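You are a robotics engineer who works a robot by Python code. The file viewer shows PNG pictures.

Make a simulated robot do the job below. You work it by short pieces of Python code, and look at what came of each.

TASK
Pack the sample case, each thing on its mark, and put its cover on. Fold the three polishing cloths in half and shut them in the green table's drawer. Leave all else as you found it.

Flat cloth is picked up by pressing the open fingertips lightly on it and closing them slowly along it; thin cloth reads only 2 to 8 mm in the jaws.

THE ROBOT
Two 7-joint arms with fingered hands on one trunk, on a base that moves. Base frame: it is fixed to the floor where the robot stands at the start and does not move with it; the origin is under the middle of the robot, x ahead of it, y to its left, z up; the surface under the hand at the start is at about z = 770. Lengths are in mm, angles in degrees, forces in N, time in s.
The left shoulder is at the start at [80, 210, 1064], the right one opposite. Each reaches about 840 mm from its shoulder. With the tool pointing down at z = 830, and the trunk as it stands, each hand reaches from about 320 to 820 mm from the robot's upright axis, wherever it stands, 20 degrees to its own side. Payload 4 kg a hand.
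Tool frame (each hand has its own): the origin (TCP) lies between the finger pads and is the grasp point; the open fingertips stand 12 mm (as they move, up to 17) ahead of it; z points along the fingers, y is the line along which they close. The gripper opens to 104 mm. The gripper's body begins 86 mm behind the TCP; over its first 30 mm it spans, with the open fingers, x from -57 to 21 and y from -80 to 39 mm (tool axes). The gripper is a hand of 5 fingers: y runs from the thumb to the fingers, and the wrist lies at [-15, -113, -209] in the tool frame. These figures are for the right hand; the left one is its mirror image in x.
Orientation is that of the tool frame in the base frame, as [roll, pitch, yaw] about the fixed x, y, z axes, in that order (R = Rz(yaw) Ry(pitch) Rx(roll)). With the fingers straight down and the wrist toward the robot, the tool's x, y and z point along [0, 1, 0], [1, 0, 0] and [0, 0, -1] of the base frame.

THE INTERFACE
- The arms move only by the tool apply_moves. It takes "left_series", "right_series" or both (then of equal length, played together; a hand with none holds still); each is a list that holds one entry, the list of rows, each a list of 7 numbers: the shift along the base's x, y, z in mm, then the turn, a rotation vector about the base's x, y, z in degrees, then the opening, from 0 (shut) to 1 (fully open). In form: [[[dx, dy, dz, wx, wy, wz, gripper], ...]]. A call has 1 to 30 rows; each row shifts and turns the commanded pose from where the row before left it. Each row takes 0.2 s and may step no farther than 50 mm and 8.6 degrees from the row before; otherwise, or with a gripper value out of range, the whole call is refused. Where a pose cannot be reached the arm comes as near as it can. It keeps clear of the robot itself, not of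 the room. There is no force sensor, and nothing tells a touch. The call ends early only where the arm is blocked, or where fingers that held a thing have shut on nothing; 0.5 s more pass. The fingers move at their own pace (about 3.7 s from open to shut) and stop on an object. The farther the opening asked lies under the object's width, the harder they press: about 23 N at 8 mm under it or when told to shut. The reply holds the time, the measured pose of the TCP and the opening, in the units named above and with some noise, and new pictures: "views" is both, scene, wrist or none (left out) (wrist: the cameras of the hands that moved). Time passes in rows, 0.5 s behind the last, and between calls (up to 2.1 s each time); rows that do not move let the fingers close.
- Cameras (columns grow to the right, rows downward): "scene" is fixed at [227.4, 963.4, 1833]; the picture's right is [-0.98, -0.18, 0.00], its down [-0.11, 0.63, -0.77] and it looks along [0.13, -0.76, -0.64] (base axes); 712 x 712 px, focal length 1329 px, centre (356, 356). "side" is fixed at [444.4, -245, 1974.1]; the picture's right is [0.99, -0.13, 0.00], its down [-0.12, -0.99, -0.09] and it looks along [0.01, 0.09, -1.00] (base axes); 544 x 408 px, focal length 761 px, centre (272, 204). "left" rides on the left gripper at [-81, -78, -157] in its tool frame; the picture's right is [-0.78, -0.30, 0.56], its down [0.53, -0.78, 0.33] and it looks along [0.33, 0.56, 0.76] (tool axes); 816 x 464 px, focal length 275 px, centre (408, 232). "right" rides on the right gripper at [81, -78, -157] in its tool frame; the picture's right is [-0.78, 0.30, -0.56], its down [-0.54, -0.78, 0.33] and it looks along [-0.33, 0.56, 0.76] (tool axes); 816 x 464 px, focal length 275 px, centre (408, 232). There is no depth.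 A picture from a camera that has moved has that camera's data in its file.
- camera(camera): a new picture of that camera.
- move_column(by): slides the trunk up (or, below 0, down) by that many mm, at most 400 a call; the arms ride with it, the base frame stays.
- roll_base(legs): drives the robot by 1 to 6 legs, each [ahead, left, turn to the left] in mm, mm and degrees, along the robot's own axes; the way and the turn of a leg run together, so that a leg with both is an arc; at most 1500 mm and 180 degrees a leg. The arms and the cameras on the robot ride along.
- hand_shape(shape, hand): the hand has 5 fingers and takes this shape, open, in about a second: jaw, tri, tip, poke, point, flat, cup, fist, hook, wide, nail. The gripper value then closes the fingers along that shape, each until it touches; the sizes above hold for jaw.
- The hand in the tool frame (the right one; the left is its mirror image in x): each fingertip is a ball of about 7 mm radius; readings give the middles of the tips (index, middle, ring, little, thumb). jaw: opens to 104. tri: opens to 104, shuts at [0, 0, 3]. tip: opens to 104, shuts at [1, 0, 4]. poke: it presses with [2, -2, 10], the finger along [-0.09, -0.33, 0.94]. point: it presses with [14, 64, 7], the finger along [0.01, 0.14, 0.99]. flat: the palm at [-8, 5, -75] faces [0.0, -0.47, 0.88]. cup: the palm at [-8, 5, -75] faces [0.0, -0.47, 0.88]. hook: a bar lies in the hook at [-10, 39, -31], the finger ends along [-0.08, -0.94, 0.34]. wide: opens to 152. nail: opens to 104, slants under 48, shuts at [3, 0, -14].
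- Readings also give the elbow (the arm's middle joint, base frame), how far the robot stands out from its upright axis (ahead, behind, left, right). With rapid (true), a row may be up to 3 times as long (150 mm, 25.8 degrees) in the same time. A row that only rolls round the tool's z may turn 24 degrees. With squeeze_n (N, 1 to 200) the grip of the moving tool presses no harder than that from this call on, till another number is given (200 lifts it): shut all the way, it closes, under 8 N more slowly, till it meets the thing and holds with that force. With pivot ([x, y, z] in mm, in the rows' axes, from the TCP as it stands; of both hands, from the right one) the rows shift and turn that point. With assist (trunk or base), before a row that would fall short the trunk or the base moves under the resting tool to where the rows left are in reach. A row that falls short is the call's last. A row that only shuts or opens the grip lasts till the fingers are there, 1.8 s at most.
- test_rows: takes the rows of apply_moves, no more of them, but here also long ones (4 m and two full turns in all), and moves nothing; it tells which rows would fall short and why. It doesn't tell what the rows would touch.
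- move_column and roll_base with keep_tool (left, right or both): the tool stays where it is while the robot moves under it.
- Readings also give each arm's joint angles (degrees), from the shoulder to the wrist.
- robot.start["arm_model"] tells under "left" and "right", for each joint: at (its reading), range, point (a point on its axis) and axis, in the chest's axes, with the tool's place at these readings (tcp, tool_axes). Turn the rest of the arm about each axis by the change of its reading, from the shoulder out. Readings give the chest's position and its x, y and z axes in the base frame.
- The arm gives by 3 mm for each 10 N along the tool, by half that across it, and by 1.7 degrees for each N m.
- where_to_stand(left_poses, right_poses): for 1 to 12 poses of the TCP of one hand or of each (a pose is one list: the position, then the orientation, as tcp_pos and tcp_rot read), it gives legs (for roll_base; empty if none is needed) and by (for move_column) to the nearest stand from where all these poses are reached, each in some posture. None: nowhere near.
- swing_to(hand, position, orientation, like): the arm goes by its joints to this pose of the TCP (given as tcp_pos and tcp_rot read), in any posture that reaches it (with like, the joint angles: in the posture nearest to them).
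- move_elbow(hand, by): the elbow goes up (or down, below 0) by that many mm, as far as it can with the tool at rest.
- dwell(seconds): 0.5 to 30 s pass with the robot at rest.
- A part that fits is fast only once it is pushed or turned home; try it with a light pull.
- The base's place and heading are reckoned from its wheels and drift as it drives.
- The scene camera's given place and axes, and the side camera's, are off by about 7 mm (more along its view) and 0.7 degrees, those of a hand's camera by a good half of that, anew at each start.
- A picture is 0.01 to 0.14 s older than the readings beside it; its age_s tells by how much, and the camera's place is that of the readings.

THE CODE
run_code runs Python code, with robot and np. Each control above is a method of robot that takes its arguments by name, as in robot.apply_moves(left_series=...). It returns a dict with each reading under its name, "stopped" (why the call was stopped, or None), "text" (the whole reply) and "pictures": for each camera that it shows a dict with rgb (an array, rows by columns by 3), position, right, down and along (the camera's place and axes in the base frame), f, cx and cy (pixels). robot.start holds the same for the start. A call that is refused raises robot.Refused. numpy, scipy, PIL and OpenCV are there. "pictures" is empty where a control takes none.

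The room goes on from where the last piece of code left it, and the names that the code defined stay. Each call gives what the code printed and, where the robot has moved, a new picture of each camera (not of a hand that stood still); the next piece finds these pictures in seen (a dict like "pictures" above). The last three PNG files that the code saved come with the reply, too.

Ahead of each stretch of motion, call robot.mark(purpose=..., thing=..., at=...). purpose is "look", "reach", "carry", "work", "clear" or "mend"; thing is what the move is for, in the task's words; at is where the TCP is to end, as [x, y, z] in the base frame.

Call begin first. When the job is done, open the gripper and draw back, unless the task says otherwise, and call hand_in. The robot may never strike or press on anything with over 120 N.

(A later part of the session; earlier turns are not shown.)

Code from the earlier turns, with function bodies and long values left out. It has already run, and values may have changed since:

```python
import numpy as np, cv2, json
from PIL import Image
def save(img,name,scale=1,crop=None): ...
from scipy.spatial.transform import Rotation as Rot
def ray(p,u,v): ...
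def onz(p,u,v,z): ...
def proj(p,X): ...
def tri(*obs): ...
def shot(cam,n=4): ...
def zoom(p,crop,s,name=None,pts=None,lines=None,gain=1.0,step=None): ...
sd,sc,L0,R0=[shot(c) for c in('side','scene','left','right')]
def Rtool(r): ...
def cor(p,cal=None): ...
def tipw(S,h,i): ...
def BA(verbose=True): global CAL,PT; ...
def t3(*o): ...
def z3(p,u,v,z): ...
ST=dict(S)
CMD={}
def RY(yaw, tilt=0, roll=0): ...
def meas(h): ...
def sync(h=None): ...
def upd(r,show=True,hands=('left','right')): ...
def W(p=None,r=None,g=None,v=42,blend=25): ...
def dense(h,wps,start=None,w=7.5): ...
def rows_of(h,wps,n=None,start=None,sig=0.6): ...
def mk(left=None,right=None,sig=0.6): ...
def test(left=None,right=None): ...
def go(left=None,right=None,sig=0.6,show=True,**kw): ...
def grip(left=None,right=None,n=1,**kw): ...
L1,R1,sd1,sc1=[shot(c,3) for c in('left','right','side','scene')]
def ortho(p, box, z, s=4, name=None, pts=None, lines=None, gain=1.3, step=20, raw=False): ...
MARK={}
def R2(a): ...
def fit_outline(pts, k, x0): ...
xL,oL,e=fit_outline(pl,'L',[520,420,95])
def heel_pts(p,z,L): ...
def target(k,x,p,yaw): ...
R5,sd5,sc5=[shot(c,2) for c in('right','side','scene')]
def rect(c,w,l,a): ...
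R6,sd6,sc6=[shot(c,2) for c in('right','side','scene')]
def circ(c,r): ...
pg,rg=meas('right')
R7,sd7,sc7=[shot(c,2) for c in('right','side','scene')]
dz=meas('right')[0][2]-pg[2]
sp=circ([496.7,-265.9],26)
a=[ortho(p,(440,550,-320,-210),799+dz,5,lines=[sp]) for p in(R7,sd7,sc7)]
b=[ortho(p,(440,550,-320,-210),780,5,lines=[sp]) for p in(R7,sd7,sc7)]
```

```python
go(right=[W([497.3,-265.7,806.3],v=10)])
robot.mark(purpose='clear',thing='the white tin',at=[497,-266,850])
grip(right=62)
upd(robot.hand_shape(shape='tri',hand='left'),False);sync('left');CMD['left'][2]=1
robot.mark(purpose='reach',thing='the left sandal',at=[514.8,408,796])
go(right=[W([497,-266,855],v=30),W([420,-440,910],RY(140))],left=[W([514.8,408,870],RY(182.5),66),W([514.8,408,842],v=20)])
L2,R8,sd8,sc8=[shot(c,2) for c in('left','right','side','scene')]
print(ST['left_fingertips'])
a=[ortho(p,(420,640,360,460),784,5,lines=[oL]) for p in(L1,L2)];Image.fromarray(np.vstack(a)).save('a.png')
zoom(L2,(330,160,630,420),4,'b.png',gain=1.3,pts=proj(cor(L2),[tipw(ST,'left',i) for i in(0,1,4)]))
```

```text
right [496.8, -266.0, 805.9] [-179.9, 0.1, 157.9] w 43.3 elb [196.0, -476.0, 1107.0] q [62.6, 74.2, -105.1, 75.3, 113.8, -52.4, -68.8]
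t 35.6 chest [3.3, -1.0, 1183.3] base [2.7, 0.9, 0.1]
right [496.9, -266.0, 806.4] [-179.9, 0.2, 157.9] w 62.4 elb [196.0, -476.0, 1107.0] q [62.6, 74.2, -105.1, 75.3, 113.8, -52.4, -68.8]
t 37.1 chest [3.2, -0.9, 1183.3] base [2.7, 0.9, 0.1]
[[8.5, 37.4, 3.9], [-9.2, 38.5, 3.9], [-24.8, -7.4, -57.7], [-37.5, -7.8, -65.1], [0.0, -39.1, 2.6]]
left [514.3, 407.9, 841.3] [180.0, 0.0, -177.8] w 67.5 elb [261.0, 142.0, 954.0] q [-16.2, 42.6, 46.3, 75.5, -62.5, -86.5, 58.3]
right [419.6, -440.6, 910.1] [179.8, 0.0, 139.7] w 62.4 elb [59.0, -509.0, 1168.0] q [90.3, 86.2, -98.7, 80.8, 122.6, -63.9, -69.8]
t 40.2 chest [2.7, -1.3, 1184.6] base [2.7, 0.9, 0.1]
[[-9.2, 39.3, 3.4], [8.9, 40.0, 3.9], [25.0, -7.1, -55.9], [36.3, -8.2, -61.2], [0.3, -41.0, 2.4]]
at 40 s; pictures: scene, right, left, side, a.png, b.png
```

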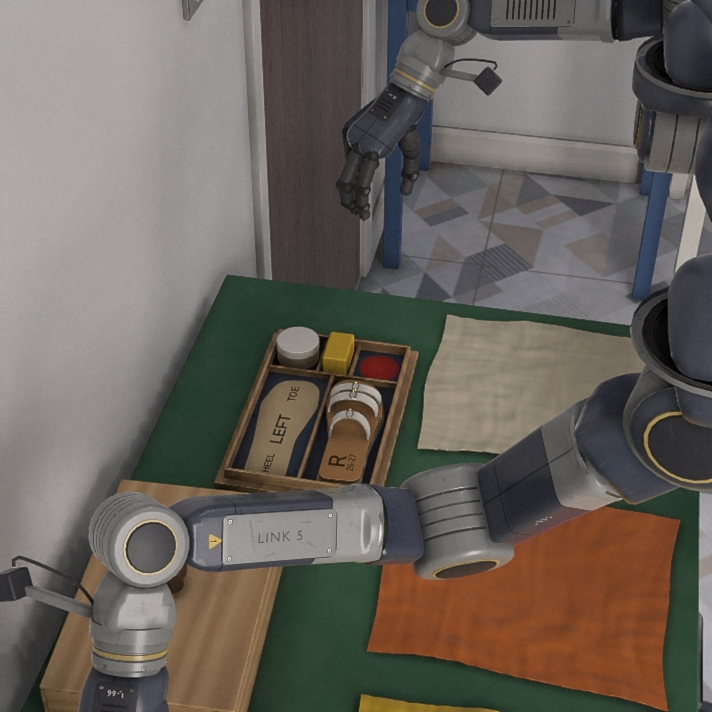

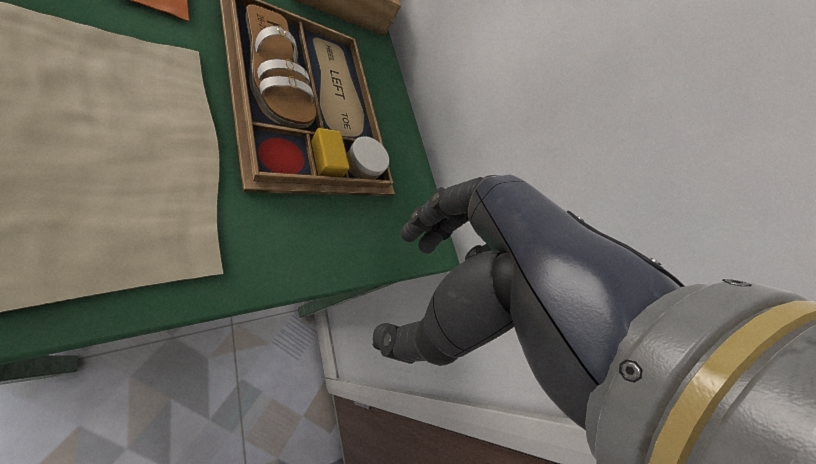

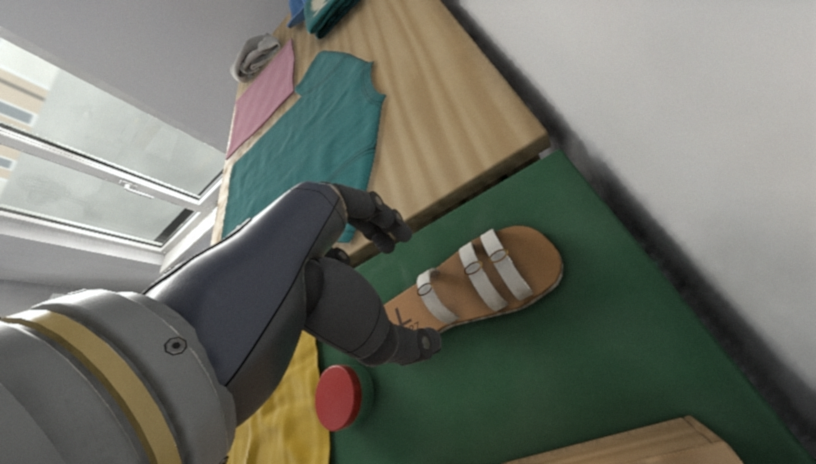

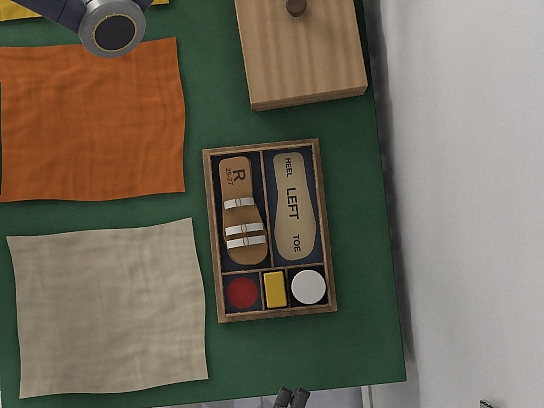

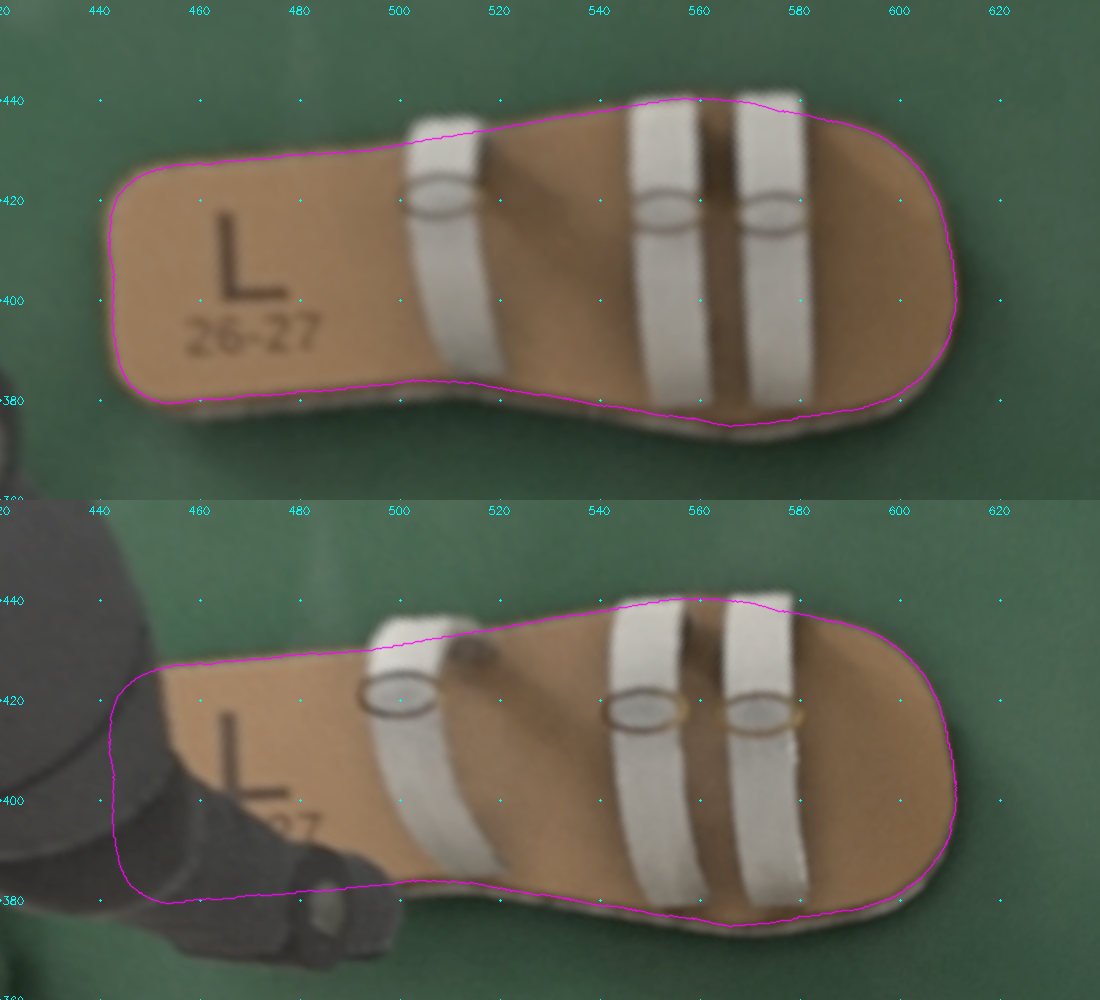

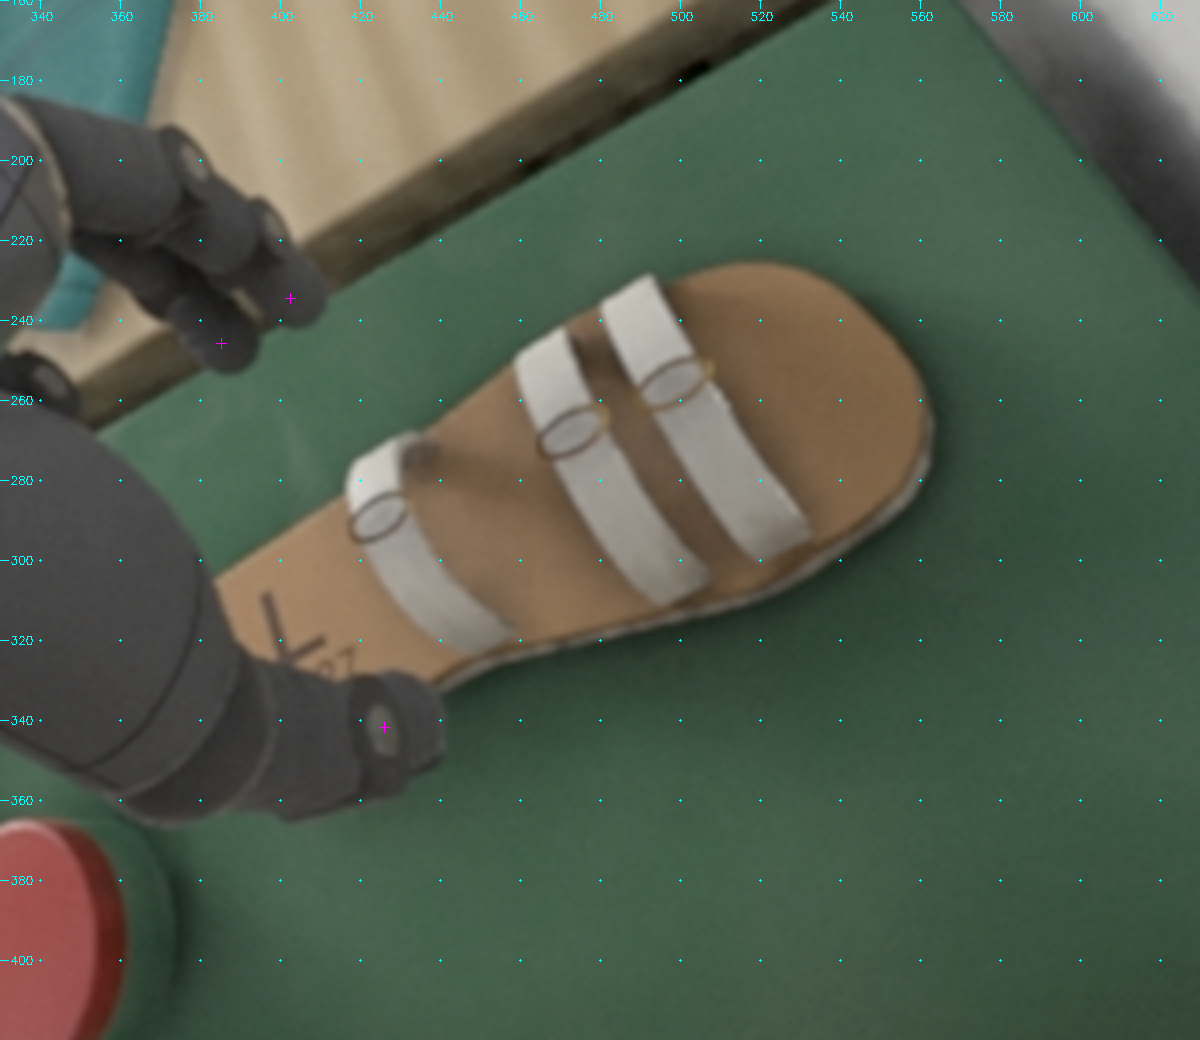

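```python
go(left=[W([514.4,408,815],None,62,v=20),W([514.4,408,797],v=12)])
grip(left=20,squeeze_n=9)
pg,rg=meas('left')
L3=shot('left',2)
a=[ortho(p,(420,640,360,460),784,5,lines=[oL]) for p in(L2,L3)];Image.fromarray(np.vstack(a)).save('a.png')
ortho(L2,(330,440,300,410),799,6,'b.png')
tL,yL=target('L',xL,pg,182.3);print(tL,yL)
robot.mark(purpose='carry',thing='the left sandal',at=[*tL,807])
go(left=[W(pg+[0,0,60],v=25),W([495,370,915],RY(170)),W([485,20,915],RY(105)),W([*tL,875],RY(yL)),W([*tL,832],v=20)])
L4,R9,sd9,sc9=[shot(c,2) for c in('left','right','side','scene')]
dz=meas('left')[0][2]-pg[2];print(dz,ST['left_fingertips'])
a=[ortho(p,(440,545,-250,-30),784+dz,4,lines=[MARK['L']]) for p in(L4,R9,sd9,sc9)];Image.fromarray(np.hstack(a)).save('c.png')
```

```text
left [514.0, 407.9, 796.7] [180.0, 0.0, -177.8] w 63.2 elb [247.0, 147.0, 943.0] q [-16.0, 39.0, 47.0, 71.1, -60.7, -81.8, 63.6]
t 41.5 chest [2.7, -1.3, 1184.6] base [2.7, 0.9, 0.1]
left [514.0, 407.9, 797.1] [180.0, 0.0, -177.8] w 35.5 elb [247.0, 147.0, 943.0] q [-16.0, 39.0, 47.0, 71.2, -60.7, -81.9, 63.5]
t 42.8 chest [2.6, -1.3, 1184.6] base [2.7, 0.9, 0.1]
[[-9.0, 21.8, 3.8], [9.4, 26.0, 4.7], [24.6, -6.9, -60.2], [35.5, -7.5, -65.9], [-0.8, -28.0, 3.5]]
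[ 494.3 -127.3] 87.73434760244427
left [494.2, -127.0, 832.5] [-179.9, 0.1, 87.8] w 33.1 elb [153.0, 60.0, 934.0] q [-61.2, 37.2, 24.0, 73.3, -35.6, -76.6, 34.2]
t 48.1 chest [2.3, -2.5, 1184.4] base [2.7, 0.9, 0.1]
35.39999999999998 [[-9.1, 19.0, 2.8], [9.4, 26.0, 4.7], [25.4, -4.1, -65.7], [37.2, -6.1, -70.0], [-0.8, -26.1, 2.9]]
at 48 s; pictures: scene, left, side, a.png, b.png, c.png
```

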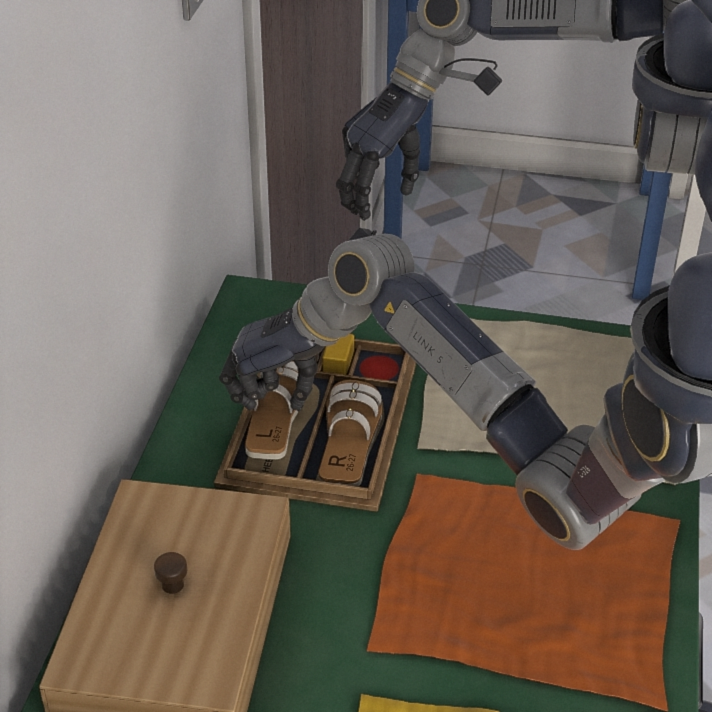

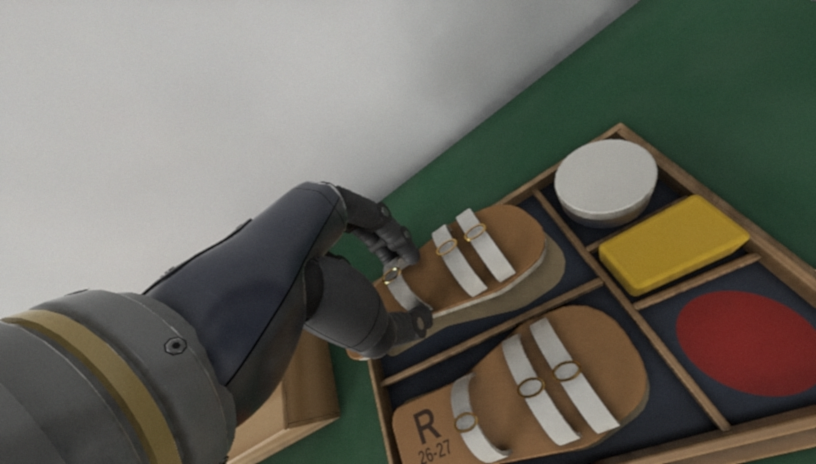

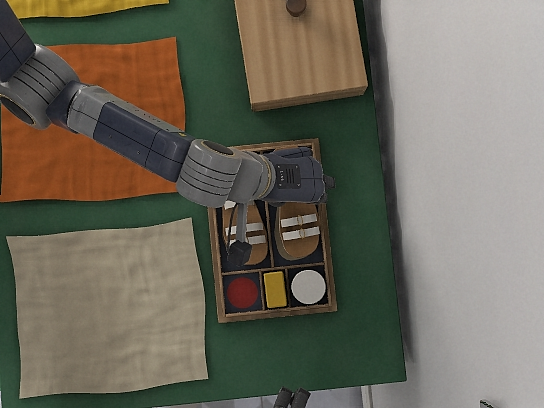

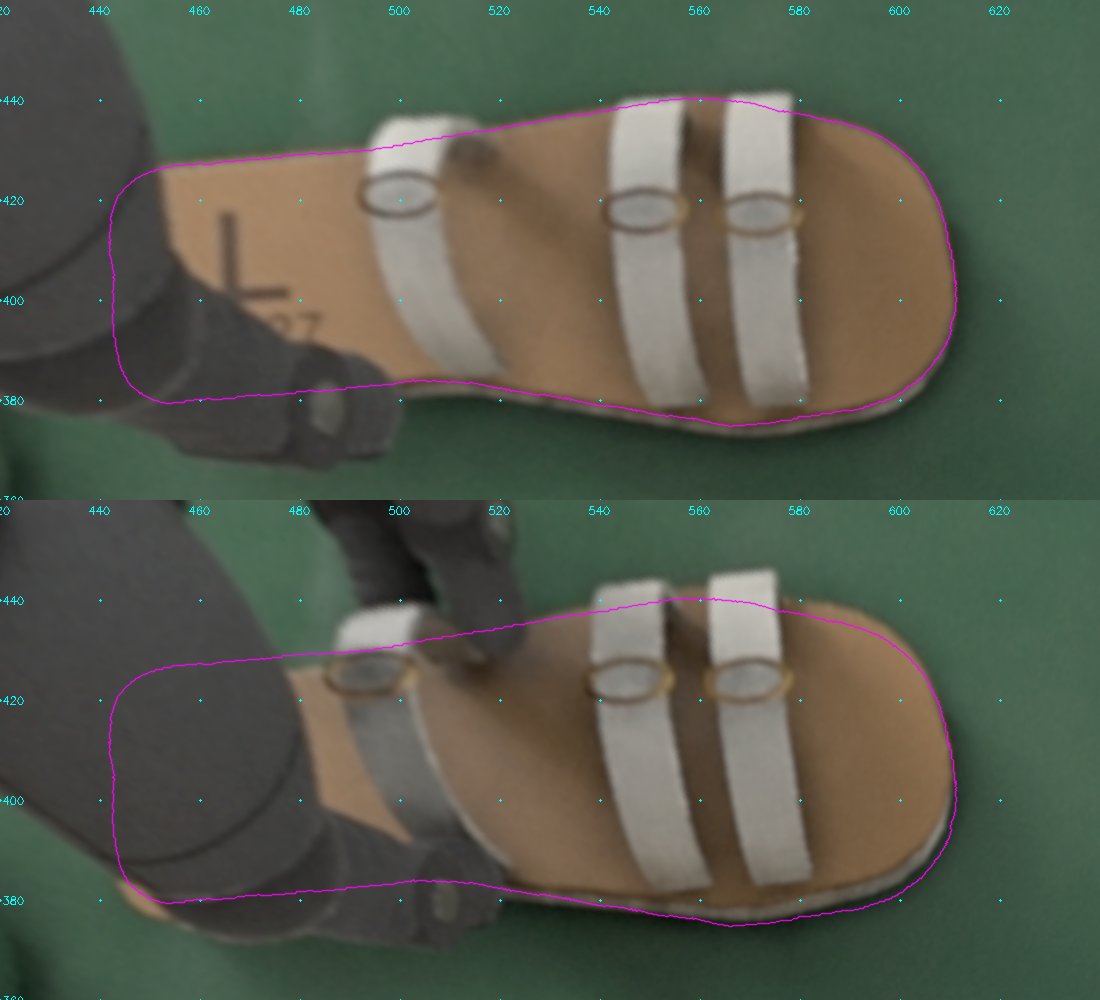

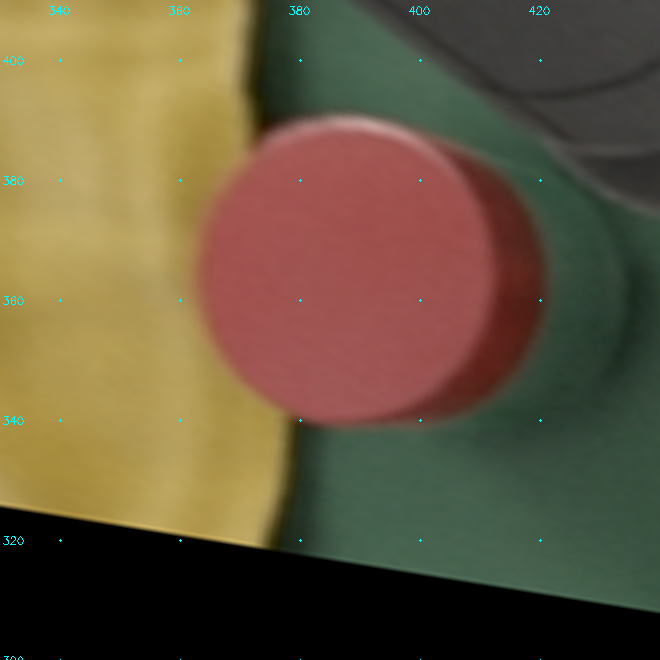

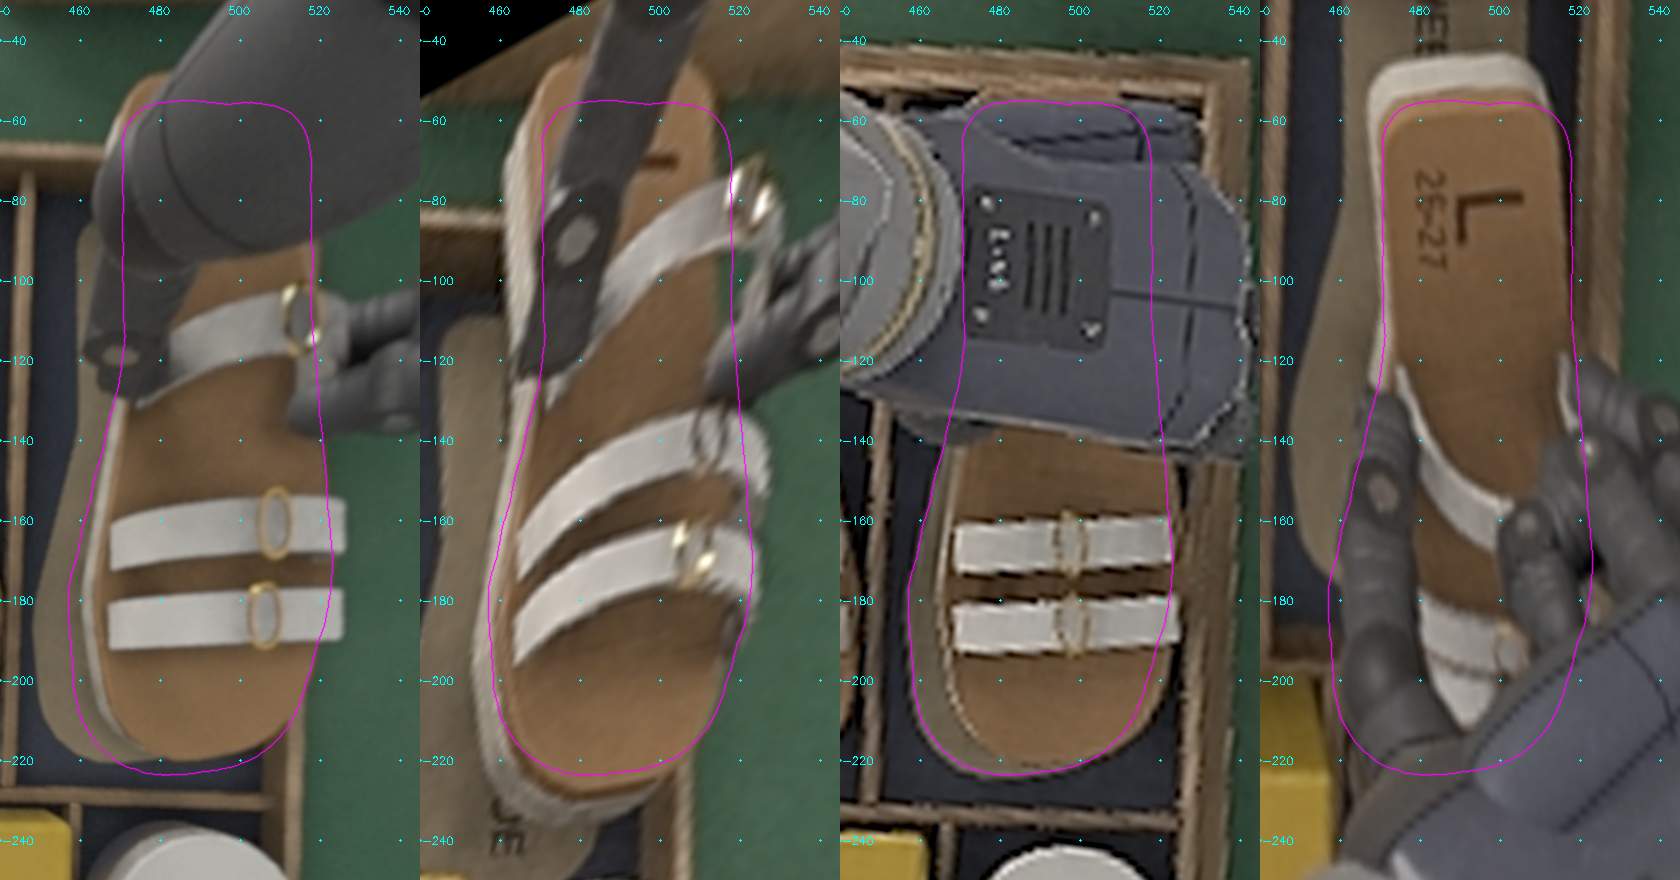

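```python
def t3o(z,*o): return tri(*[(cor(p),*proj(cor(p),[x,y,z])) for p,x,y in o])
Z=784+dz
B=[t3o(Z,(L4,506,-184),(R9,508.5,-167),(sd9,498,-186.5)),t3o(Z,(L4,509,-160.5),(R9,513,-141),(sd9,497.5,-165.5)),t3o(Z,(L4,515.5,-109),(R9,523,-79))]
for b in B: print(b)
F=[t3o(Z,(L4,467,-192.3),(R9,463.5,-196),(sd9,468.7,-193.7)),t3o(Z,(L4,468,-172.5),(R9,464.5,-175.5),(sd9,469,-174))]
print(F)
B0=[t3o(784,(L1,574.5,417.3),(L2,572,417.3)),t3o(784,(L1,553,418),(L2,549,418)),t3o(784,(L1,508,420.7),(L2,499.7,421))]
print(B0)
B0=np.array([onz(cor(L2),*proj(cor(L2),[x,y,784]),z) for x,y,z in[(572,417.3,805.4),(549,418,809.6),(499.7,421,815.6)]]+[[582,379.5,784],[562,379.3,784]]);print(B0)
B1=np.array([b[0] for b in B+F])
rr,rs=Rot.align_vectors(B1-B1.mean(0),B0-B0.mean(0));print(rr.as_euler('zyx',degrees=True),rs)
Lc=rr.apply(np.array([465.5,401.3,784])-B0.mean(0))+B1.mean(0);print(Lc,proj(cor(sc9),Lc),proj(cor(sc9),[490,-78.5,Z]))
```

```text
(array([ 496.4, -186.5,  836. ]), [0.6, 1.5, 1.2])
(array([ 496.6, -166.5,  840.1]), [0.8, 0.7, 0.4])
(array([ 495.7, -127.3,  851.5]), [0.7, 0.7])
[(array([ 467.7, -192.3,  815.3]), [0.7, 1.7, 1.6]), (array([ 468.1, -172.6,  816.5]), [1.0, 1.7, 1.6])]
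[(array([574.7, 409.8, 803. ]), [0.1, 0.1]), (array([554.8, 408.7, 807.6]), [0.1, 0.1]), (array([515.1, 407.6, 816.6]), [0.1, 0.1])]
[[575.  408.8 805.4]
 [555.3 407.8 809.6]
 [514.7 407.9 815.6]
 [582.  379.5 784. ]
 [562.  379.3 784. ]]
[-89.    1.7   4.6] 2.421790933424536
[487.4 -75.7 823.5] [271.4 436.6] [269.8 437.4]
at 48 s; pictures: none, as the robot has not moved
```

```python
c0=MARK['L'].mean(0)
Bd=np.c_[(B0[:,:2]-xL[:2])@R2(-xL[2]).T+c0,B0[:,2]+10]
dR=Rot.from_euler('zyx',[-5.0,-1.2,-4.0],degrees=True)
p,r=meas('left');pt=dR.apply(p-B1.mean(0))+Bd.mean(0);print(pt)
sync('left')
go(left=[W([pt[0],pt[1],pt[2]+18],dR*r,v=10),W([pt[0],pt[1],pt[2]+0.5],v=8)])
L5,sd9,sc9=[shot(c,2) for c in('left','side','scene')]
a=[ortho(p,(440,545,-250,-30),794,4,lines=[MARK['L']]) for p in(L5,sd9,sc9)];Image.fromarray(np.hstack(a)).save('c.png')
```

```text
[ 492.5 -129.   807.7]
left [492.5, -128.4, 807.8] [178.6, 3.7, 82.8] w 33.1 elb [143.0, 81.0, 920.0] q [-60.7, 31.9, 24.8, 75.3, -29.0, -68.9, 31.1]
t 49.5 chest [2.3, -2.4, 1184.4] base [2.7, 0.9, 0.1]
at 50 s; pictures: scene, left, side, c.png
```

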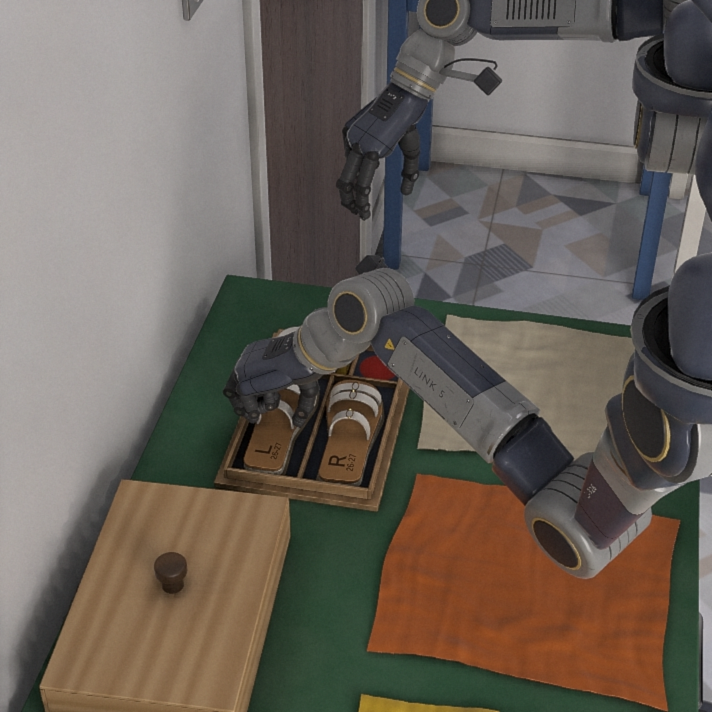

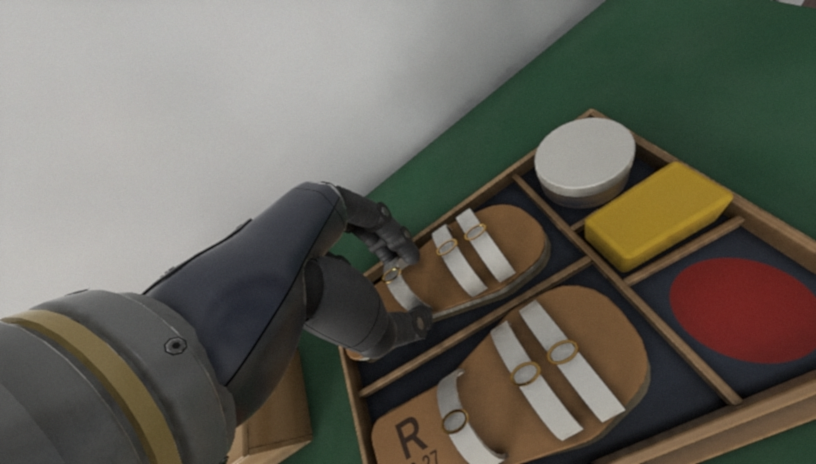

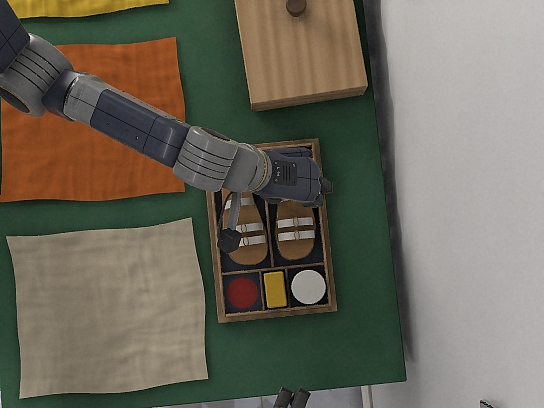

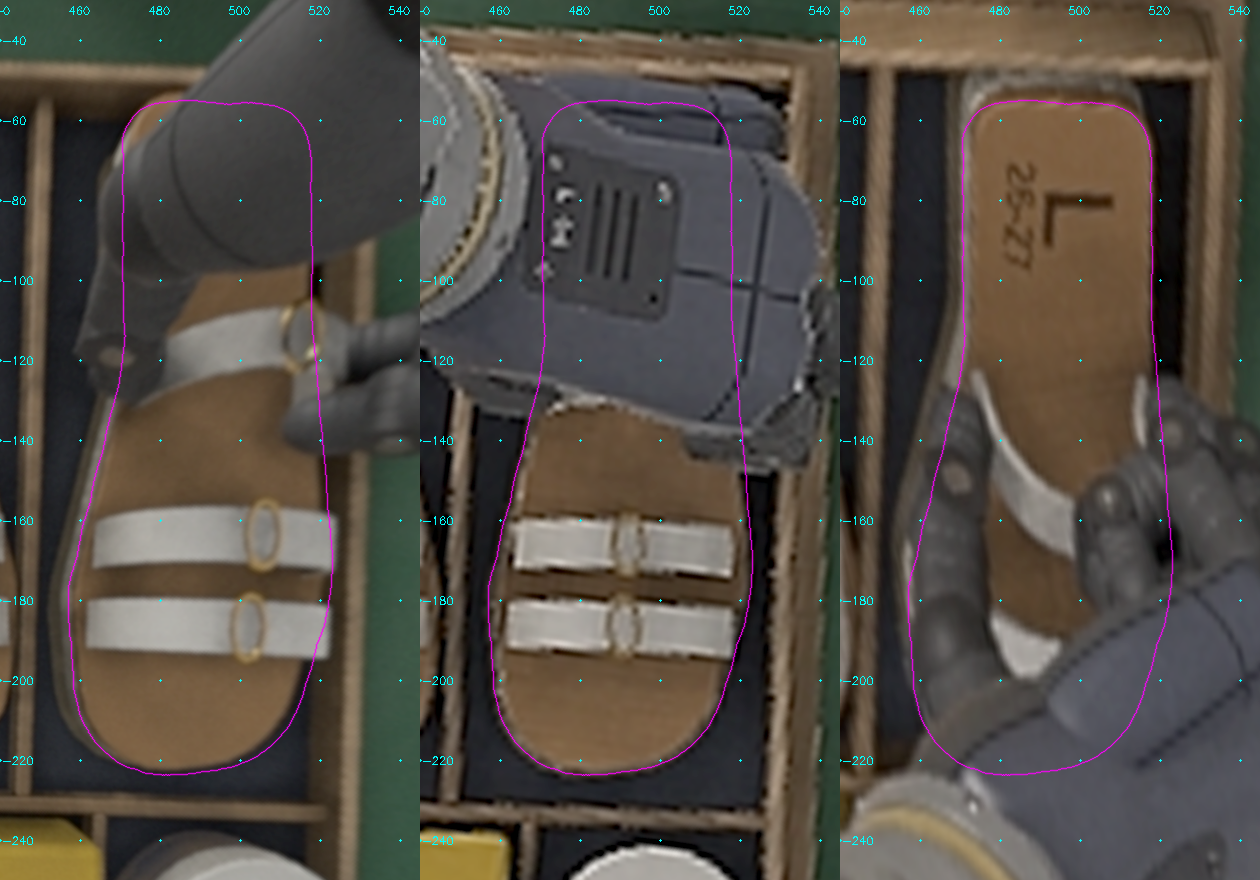

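```python
robot.mark(purpose='clear',thing='the left sandal',at=[492,-128,860])
grip(left=54)
robot.mark(purpose='reach',thing='the red tin',at=[388,365,796])
go(left=[W([492,-128,870],v=30),W([420,20,905],RY(85),68),W([388,365,900],RY(80)),W([388,365,845],v=25)])
L6,sd9=[shot(c,2) for c in('left','side')]
a=[ortho(p,(340,440,315,415),799,5,lines=[circ([387.7,365],26)]) for p in(L1,L2,L6)];Image.fromarray(np.hstack(a)).save('a.png')
r=test(left=[W([395,-100,900],RY(30)),W([395,-262,860],RY(15)),W([395,-262,806])])
```

```text
left [492.5, -128.6, 808.3] [178.6, 3.8, 82.7] w 53.4 elb [143.0, 81.0, 920.0] q [-60.8, 31.9, 24.8, 75.4, -29.0, -69.0, 31.0]
t 51.1 chest [2.2, -2.4, 1184.4] base [2.7, 0.9, 0.1]
[[-8.9, 34.0, 3.9], [9.2, 34.5, 3.5], [25.5, -7.0, -55.5], [37.1, -7.7, -62.8], [0.4, -35.2, 2.6]]
left [388.1, 364.7, 844.4] [-180.0, 0.0, 79.9] w 67.9 elb [149.0, 181.0, 893.0] q [-9.1, 16.0, 60.8, 111.7, 19.0, -101.0, -56.2]
t 55.9 chest [2.0, -1.1, 1183.9] base [2.7, 0.9, 0.1]
rows [19]
every row is in reach
left fingertips at the last pose, as now bent (base frame): [[397.0, -304.0, 801.0], [414.0, -299.0, 801.0], [418.0, -249.0, 860.0], [429.0, -245.0, 867.0], [384.0, -221.0, 802.0]]
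at 56 s; pictures: scene, left, side, a.png
```

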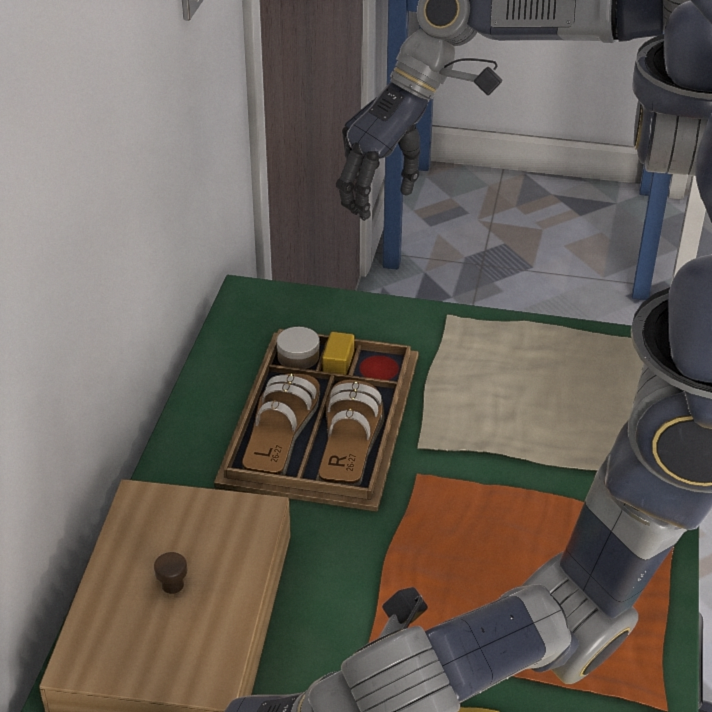

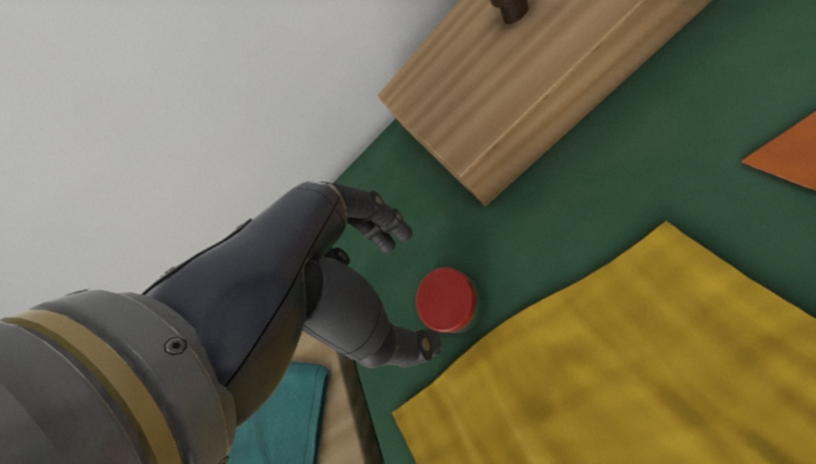

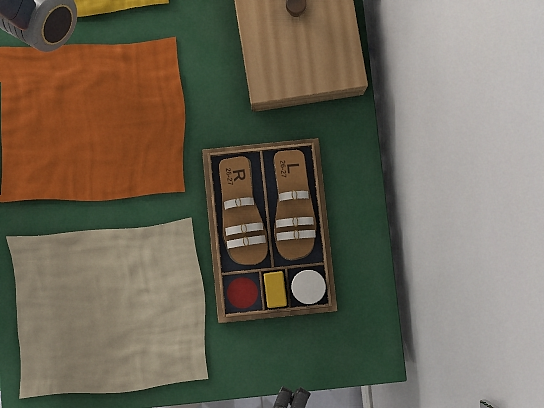

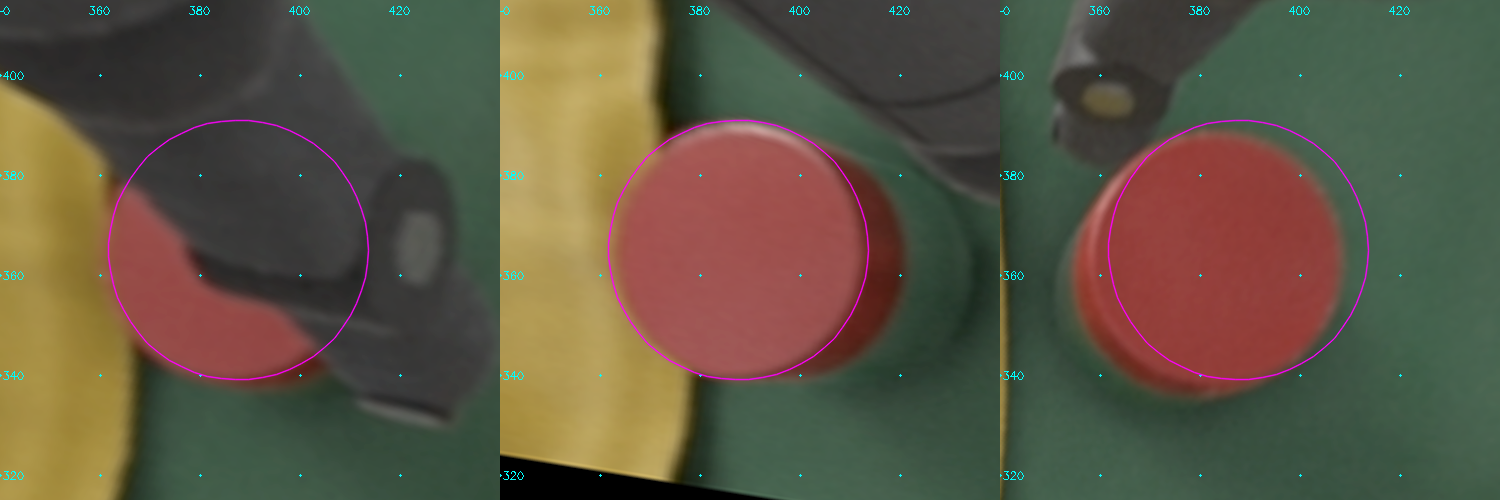

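```python
go(left=[W([384,364.5,815],None,64,v=20),W([384,364.5,795.3],v=12)])
grip(left=30,squeeze_n=9)
pg,rg=meas('left')
robot.mark(purpose='carry',thing='the red tin',at=[395,-262,806])
go(left=[W(pg+[0,0,50],v=25),W([380,200,880],RY(65)),W([392,-170,880],RY(22)),W([394.8,-261.7,865],RY(15)),W([394.8,-261.7,827],v=20)])
L7,R9,sd9,sc9=[shot(c,2) for c in('left','right','side','scene')]
dz=meas('left')[0][2]-pg[2];print(dz,ST['left_fingertips'])
sp=circ([395,-262.3],26)
a=[ortho(p,(340,450,-320,-210),798+dz,4,lines=[sp]) for p in(L7,R9,sd9,sc9)];b=[ortho(p,(340,450,-320,-210),780,4,lines=[sp]) for p in(L7,R9,sd9,sc9)];Image.fromarray(np.vstack([np.hstack(a),np.hstack(b)])).save('a.png')
```

```text
left [384.0, 364.3, 795.2] [-180.0, 0.1, 79.9] w 64.0 elb [98.0, 187.1, 885.0] q [-14.0, 6.1, 62.3, 106.9, 25.8, -89.2, -54.7]
t 57.4 chest [1.9, -1.1, 1183.9] base [2.7, 0.9, 0.1]
left [383.6, 364.6, 794.8] [-180.0, 0.0, 80.0] w 44.9 elb [97.0, 187.0, 885.0] q [-14.0, 6.0, 62.3, 106.9, 25.9, -89.2, -54.7]
t 58.7 chest [1.9, -1.1, 1183.9] base [2.7, 0.9, 0.1]
[[-9.4, 28.8, 4.1], [8.9, 29.4, 3.8], [24.3, -6.7, -60.0], [36.7, -7.0, -67.5], [0.2, -31.1, 3.3]]
left [394.9, -261.9, 825.9] [180.0, 0.2, 14.9] w 44.1 elb [166.0, 47.0, 947.0] q [-60.1, 41.4, 18.5, 64.0, 7.3, -72.0, -32.7]
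t 63.5 chest [2.3, -2.8, 1184.3] base [2.7, 0.9, 0.1]
31.100000000000023 [[-9.4, 28.8, 4.1], [8.9, 29.4, 3.8], [24.4, -4.6, -65.0], [36.7, -5.6, -70.3], [0.2, -31.1, 3.3]]
at 64 s; pictures: scene, left, side, a.png
```

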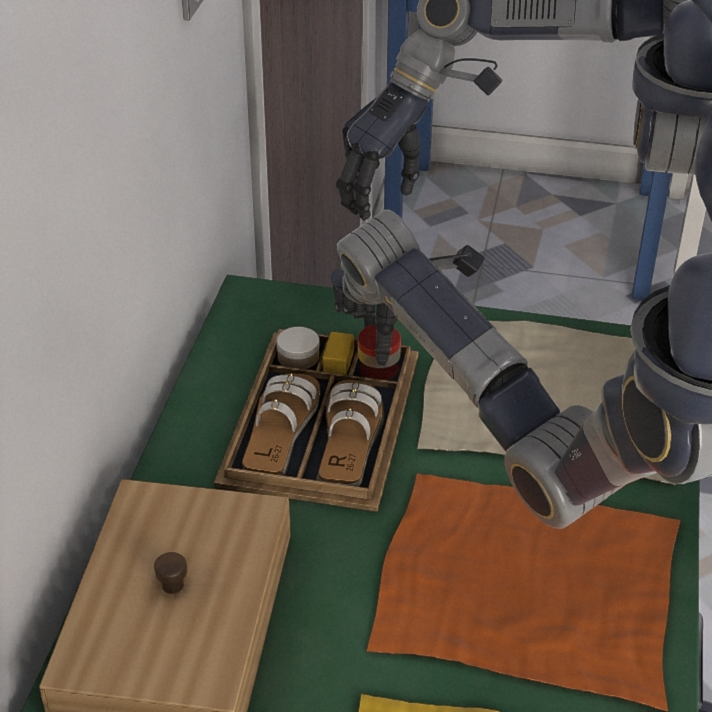

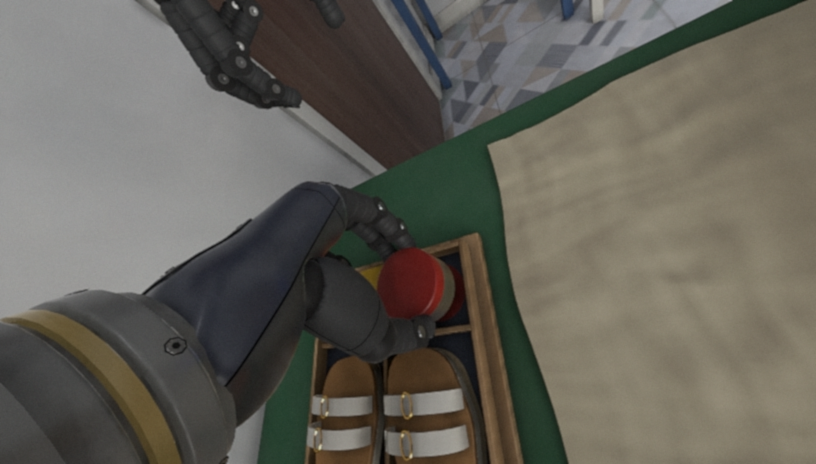

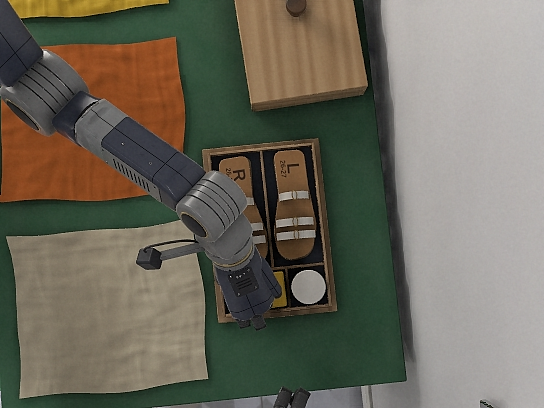

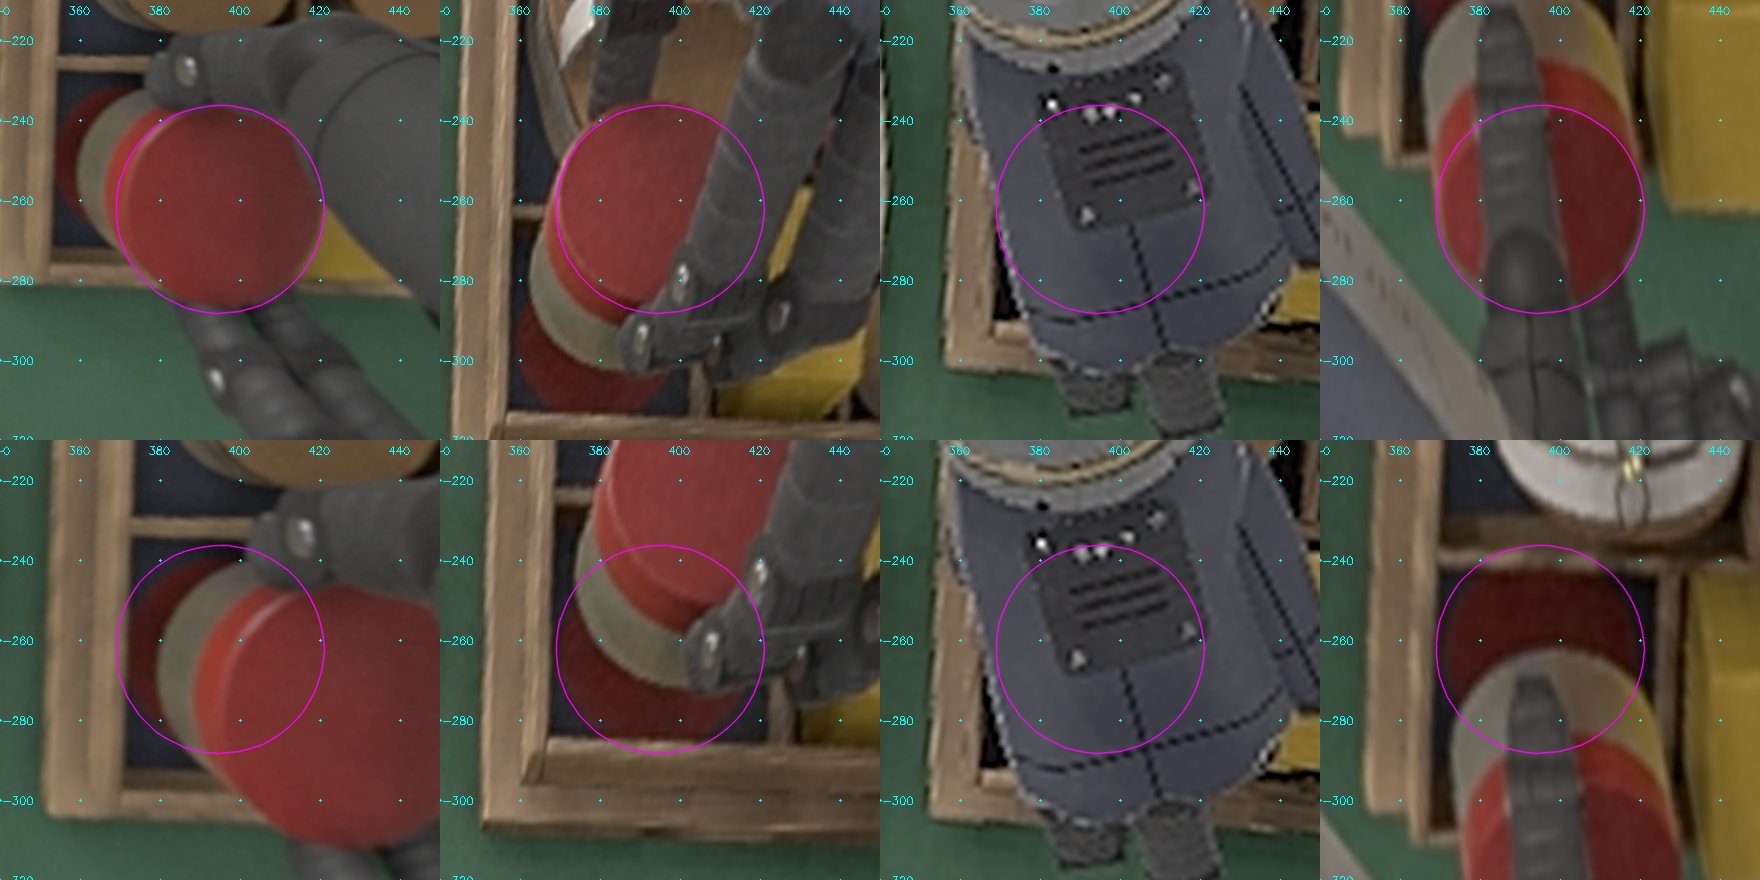

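```python
go(left=[W([395.2,-262.3,805.8],v=10)])
robot.mark(purpose='clear',thing='the red tin',at=[395,-262,860])
grip(left=62)
robot.mark(purpose='reach',thing='the cover',at=[534.5,155,857])
go(left=[W([395,-262,865],v=30),W([450,-80,915],RY(45),50),W([534,155,925],RY(85)),W([534,155,895],v=25)])
L8,R9,sd9,sc9=[shot(c,3) for c in('left','right','side','scene')]
a=[ortho(p,(490,580,110,200),860.5,5,lines=[circ([534.6,154.3],15.5)]) for p in(L8,sd,sc,L0)];Image.fromarray(np.hstack(a)).save('a.png')
cv=rect([533.8,156.3],180,268,1.3)
a=[ortho(p,(430,650,0,310),831,2.2,lines=[cv]) for p in(L8,sd8,sc,L6)];Image.fromarray(np.hstack(a)).save('b.png')
rim=rect([448.8,-170.6],167,254.5,-1.8)
a=[ortho(p,(340,560,-320,-20),793.4,3,lines=[rim]) for p in(sd9,sc9,L8)];Image.fromarray(np.hstack(a)).save('c.png')
```

```text
left [394.6, -262.4, 804.6] [180.0, 0.2, 15.0] w 44.1 elb [164.0, 52.0, 943.0] q [-60.0, 40.2, 18.5, 61.6, 7.9, -68.6, -33.5]
t 64.6 chest [2.3, -2.7, 1184.3] base [2.7, 0.9, 0.1]
left [394.7, -262.4, 804.9] [180.0, 0.2, 15.0] w 62.0 elb [164.0, 52.0, 943.0] q [-60.0, 40.2, 18.5, 61.6, 7.9, -68.6, -33.5]
t 66.1 chest [2.2, -2.7, 1184.3] base [2.7, 0.9, 0.1]
[[-9.0, 38.0, 3.9], [9.1, 37.6, 4.2], [24.9, -7.0, -56.7], [36.8, -7.9, -63.2], [-0.8, -39.2, 2.5]]
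left [533.6, 154.9, 894.6] [179.9, -0.1, 85.0] w 49.5 elb [190.0, 123.0, 918.0] q [-33.3, 30.8, 36.8, 101.2, -11.4, -88.8, -14.2]
t 69.8 chest [2.4, -1.8, 1184.3] base [2.7, 0.9, 0.1]
at 70 s; pictures: scene, left, side, a.png, b.png, c.png
```

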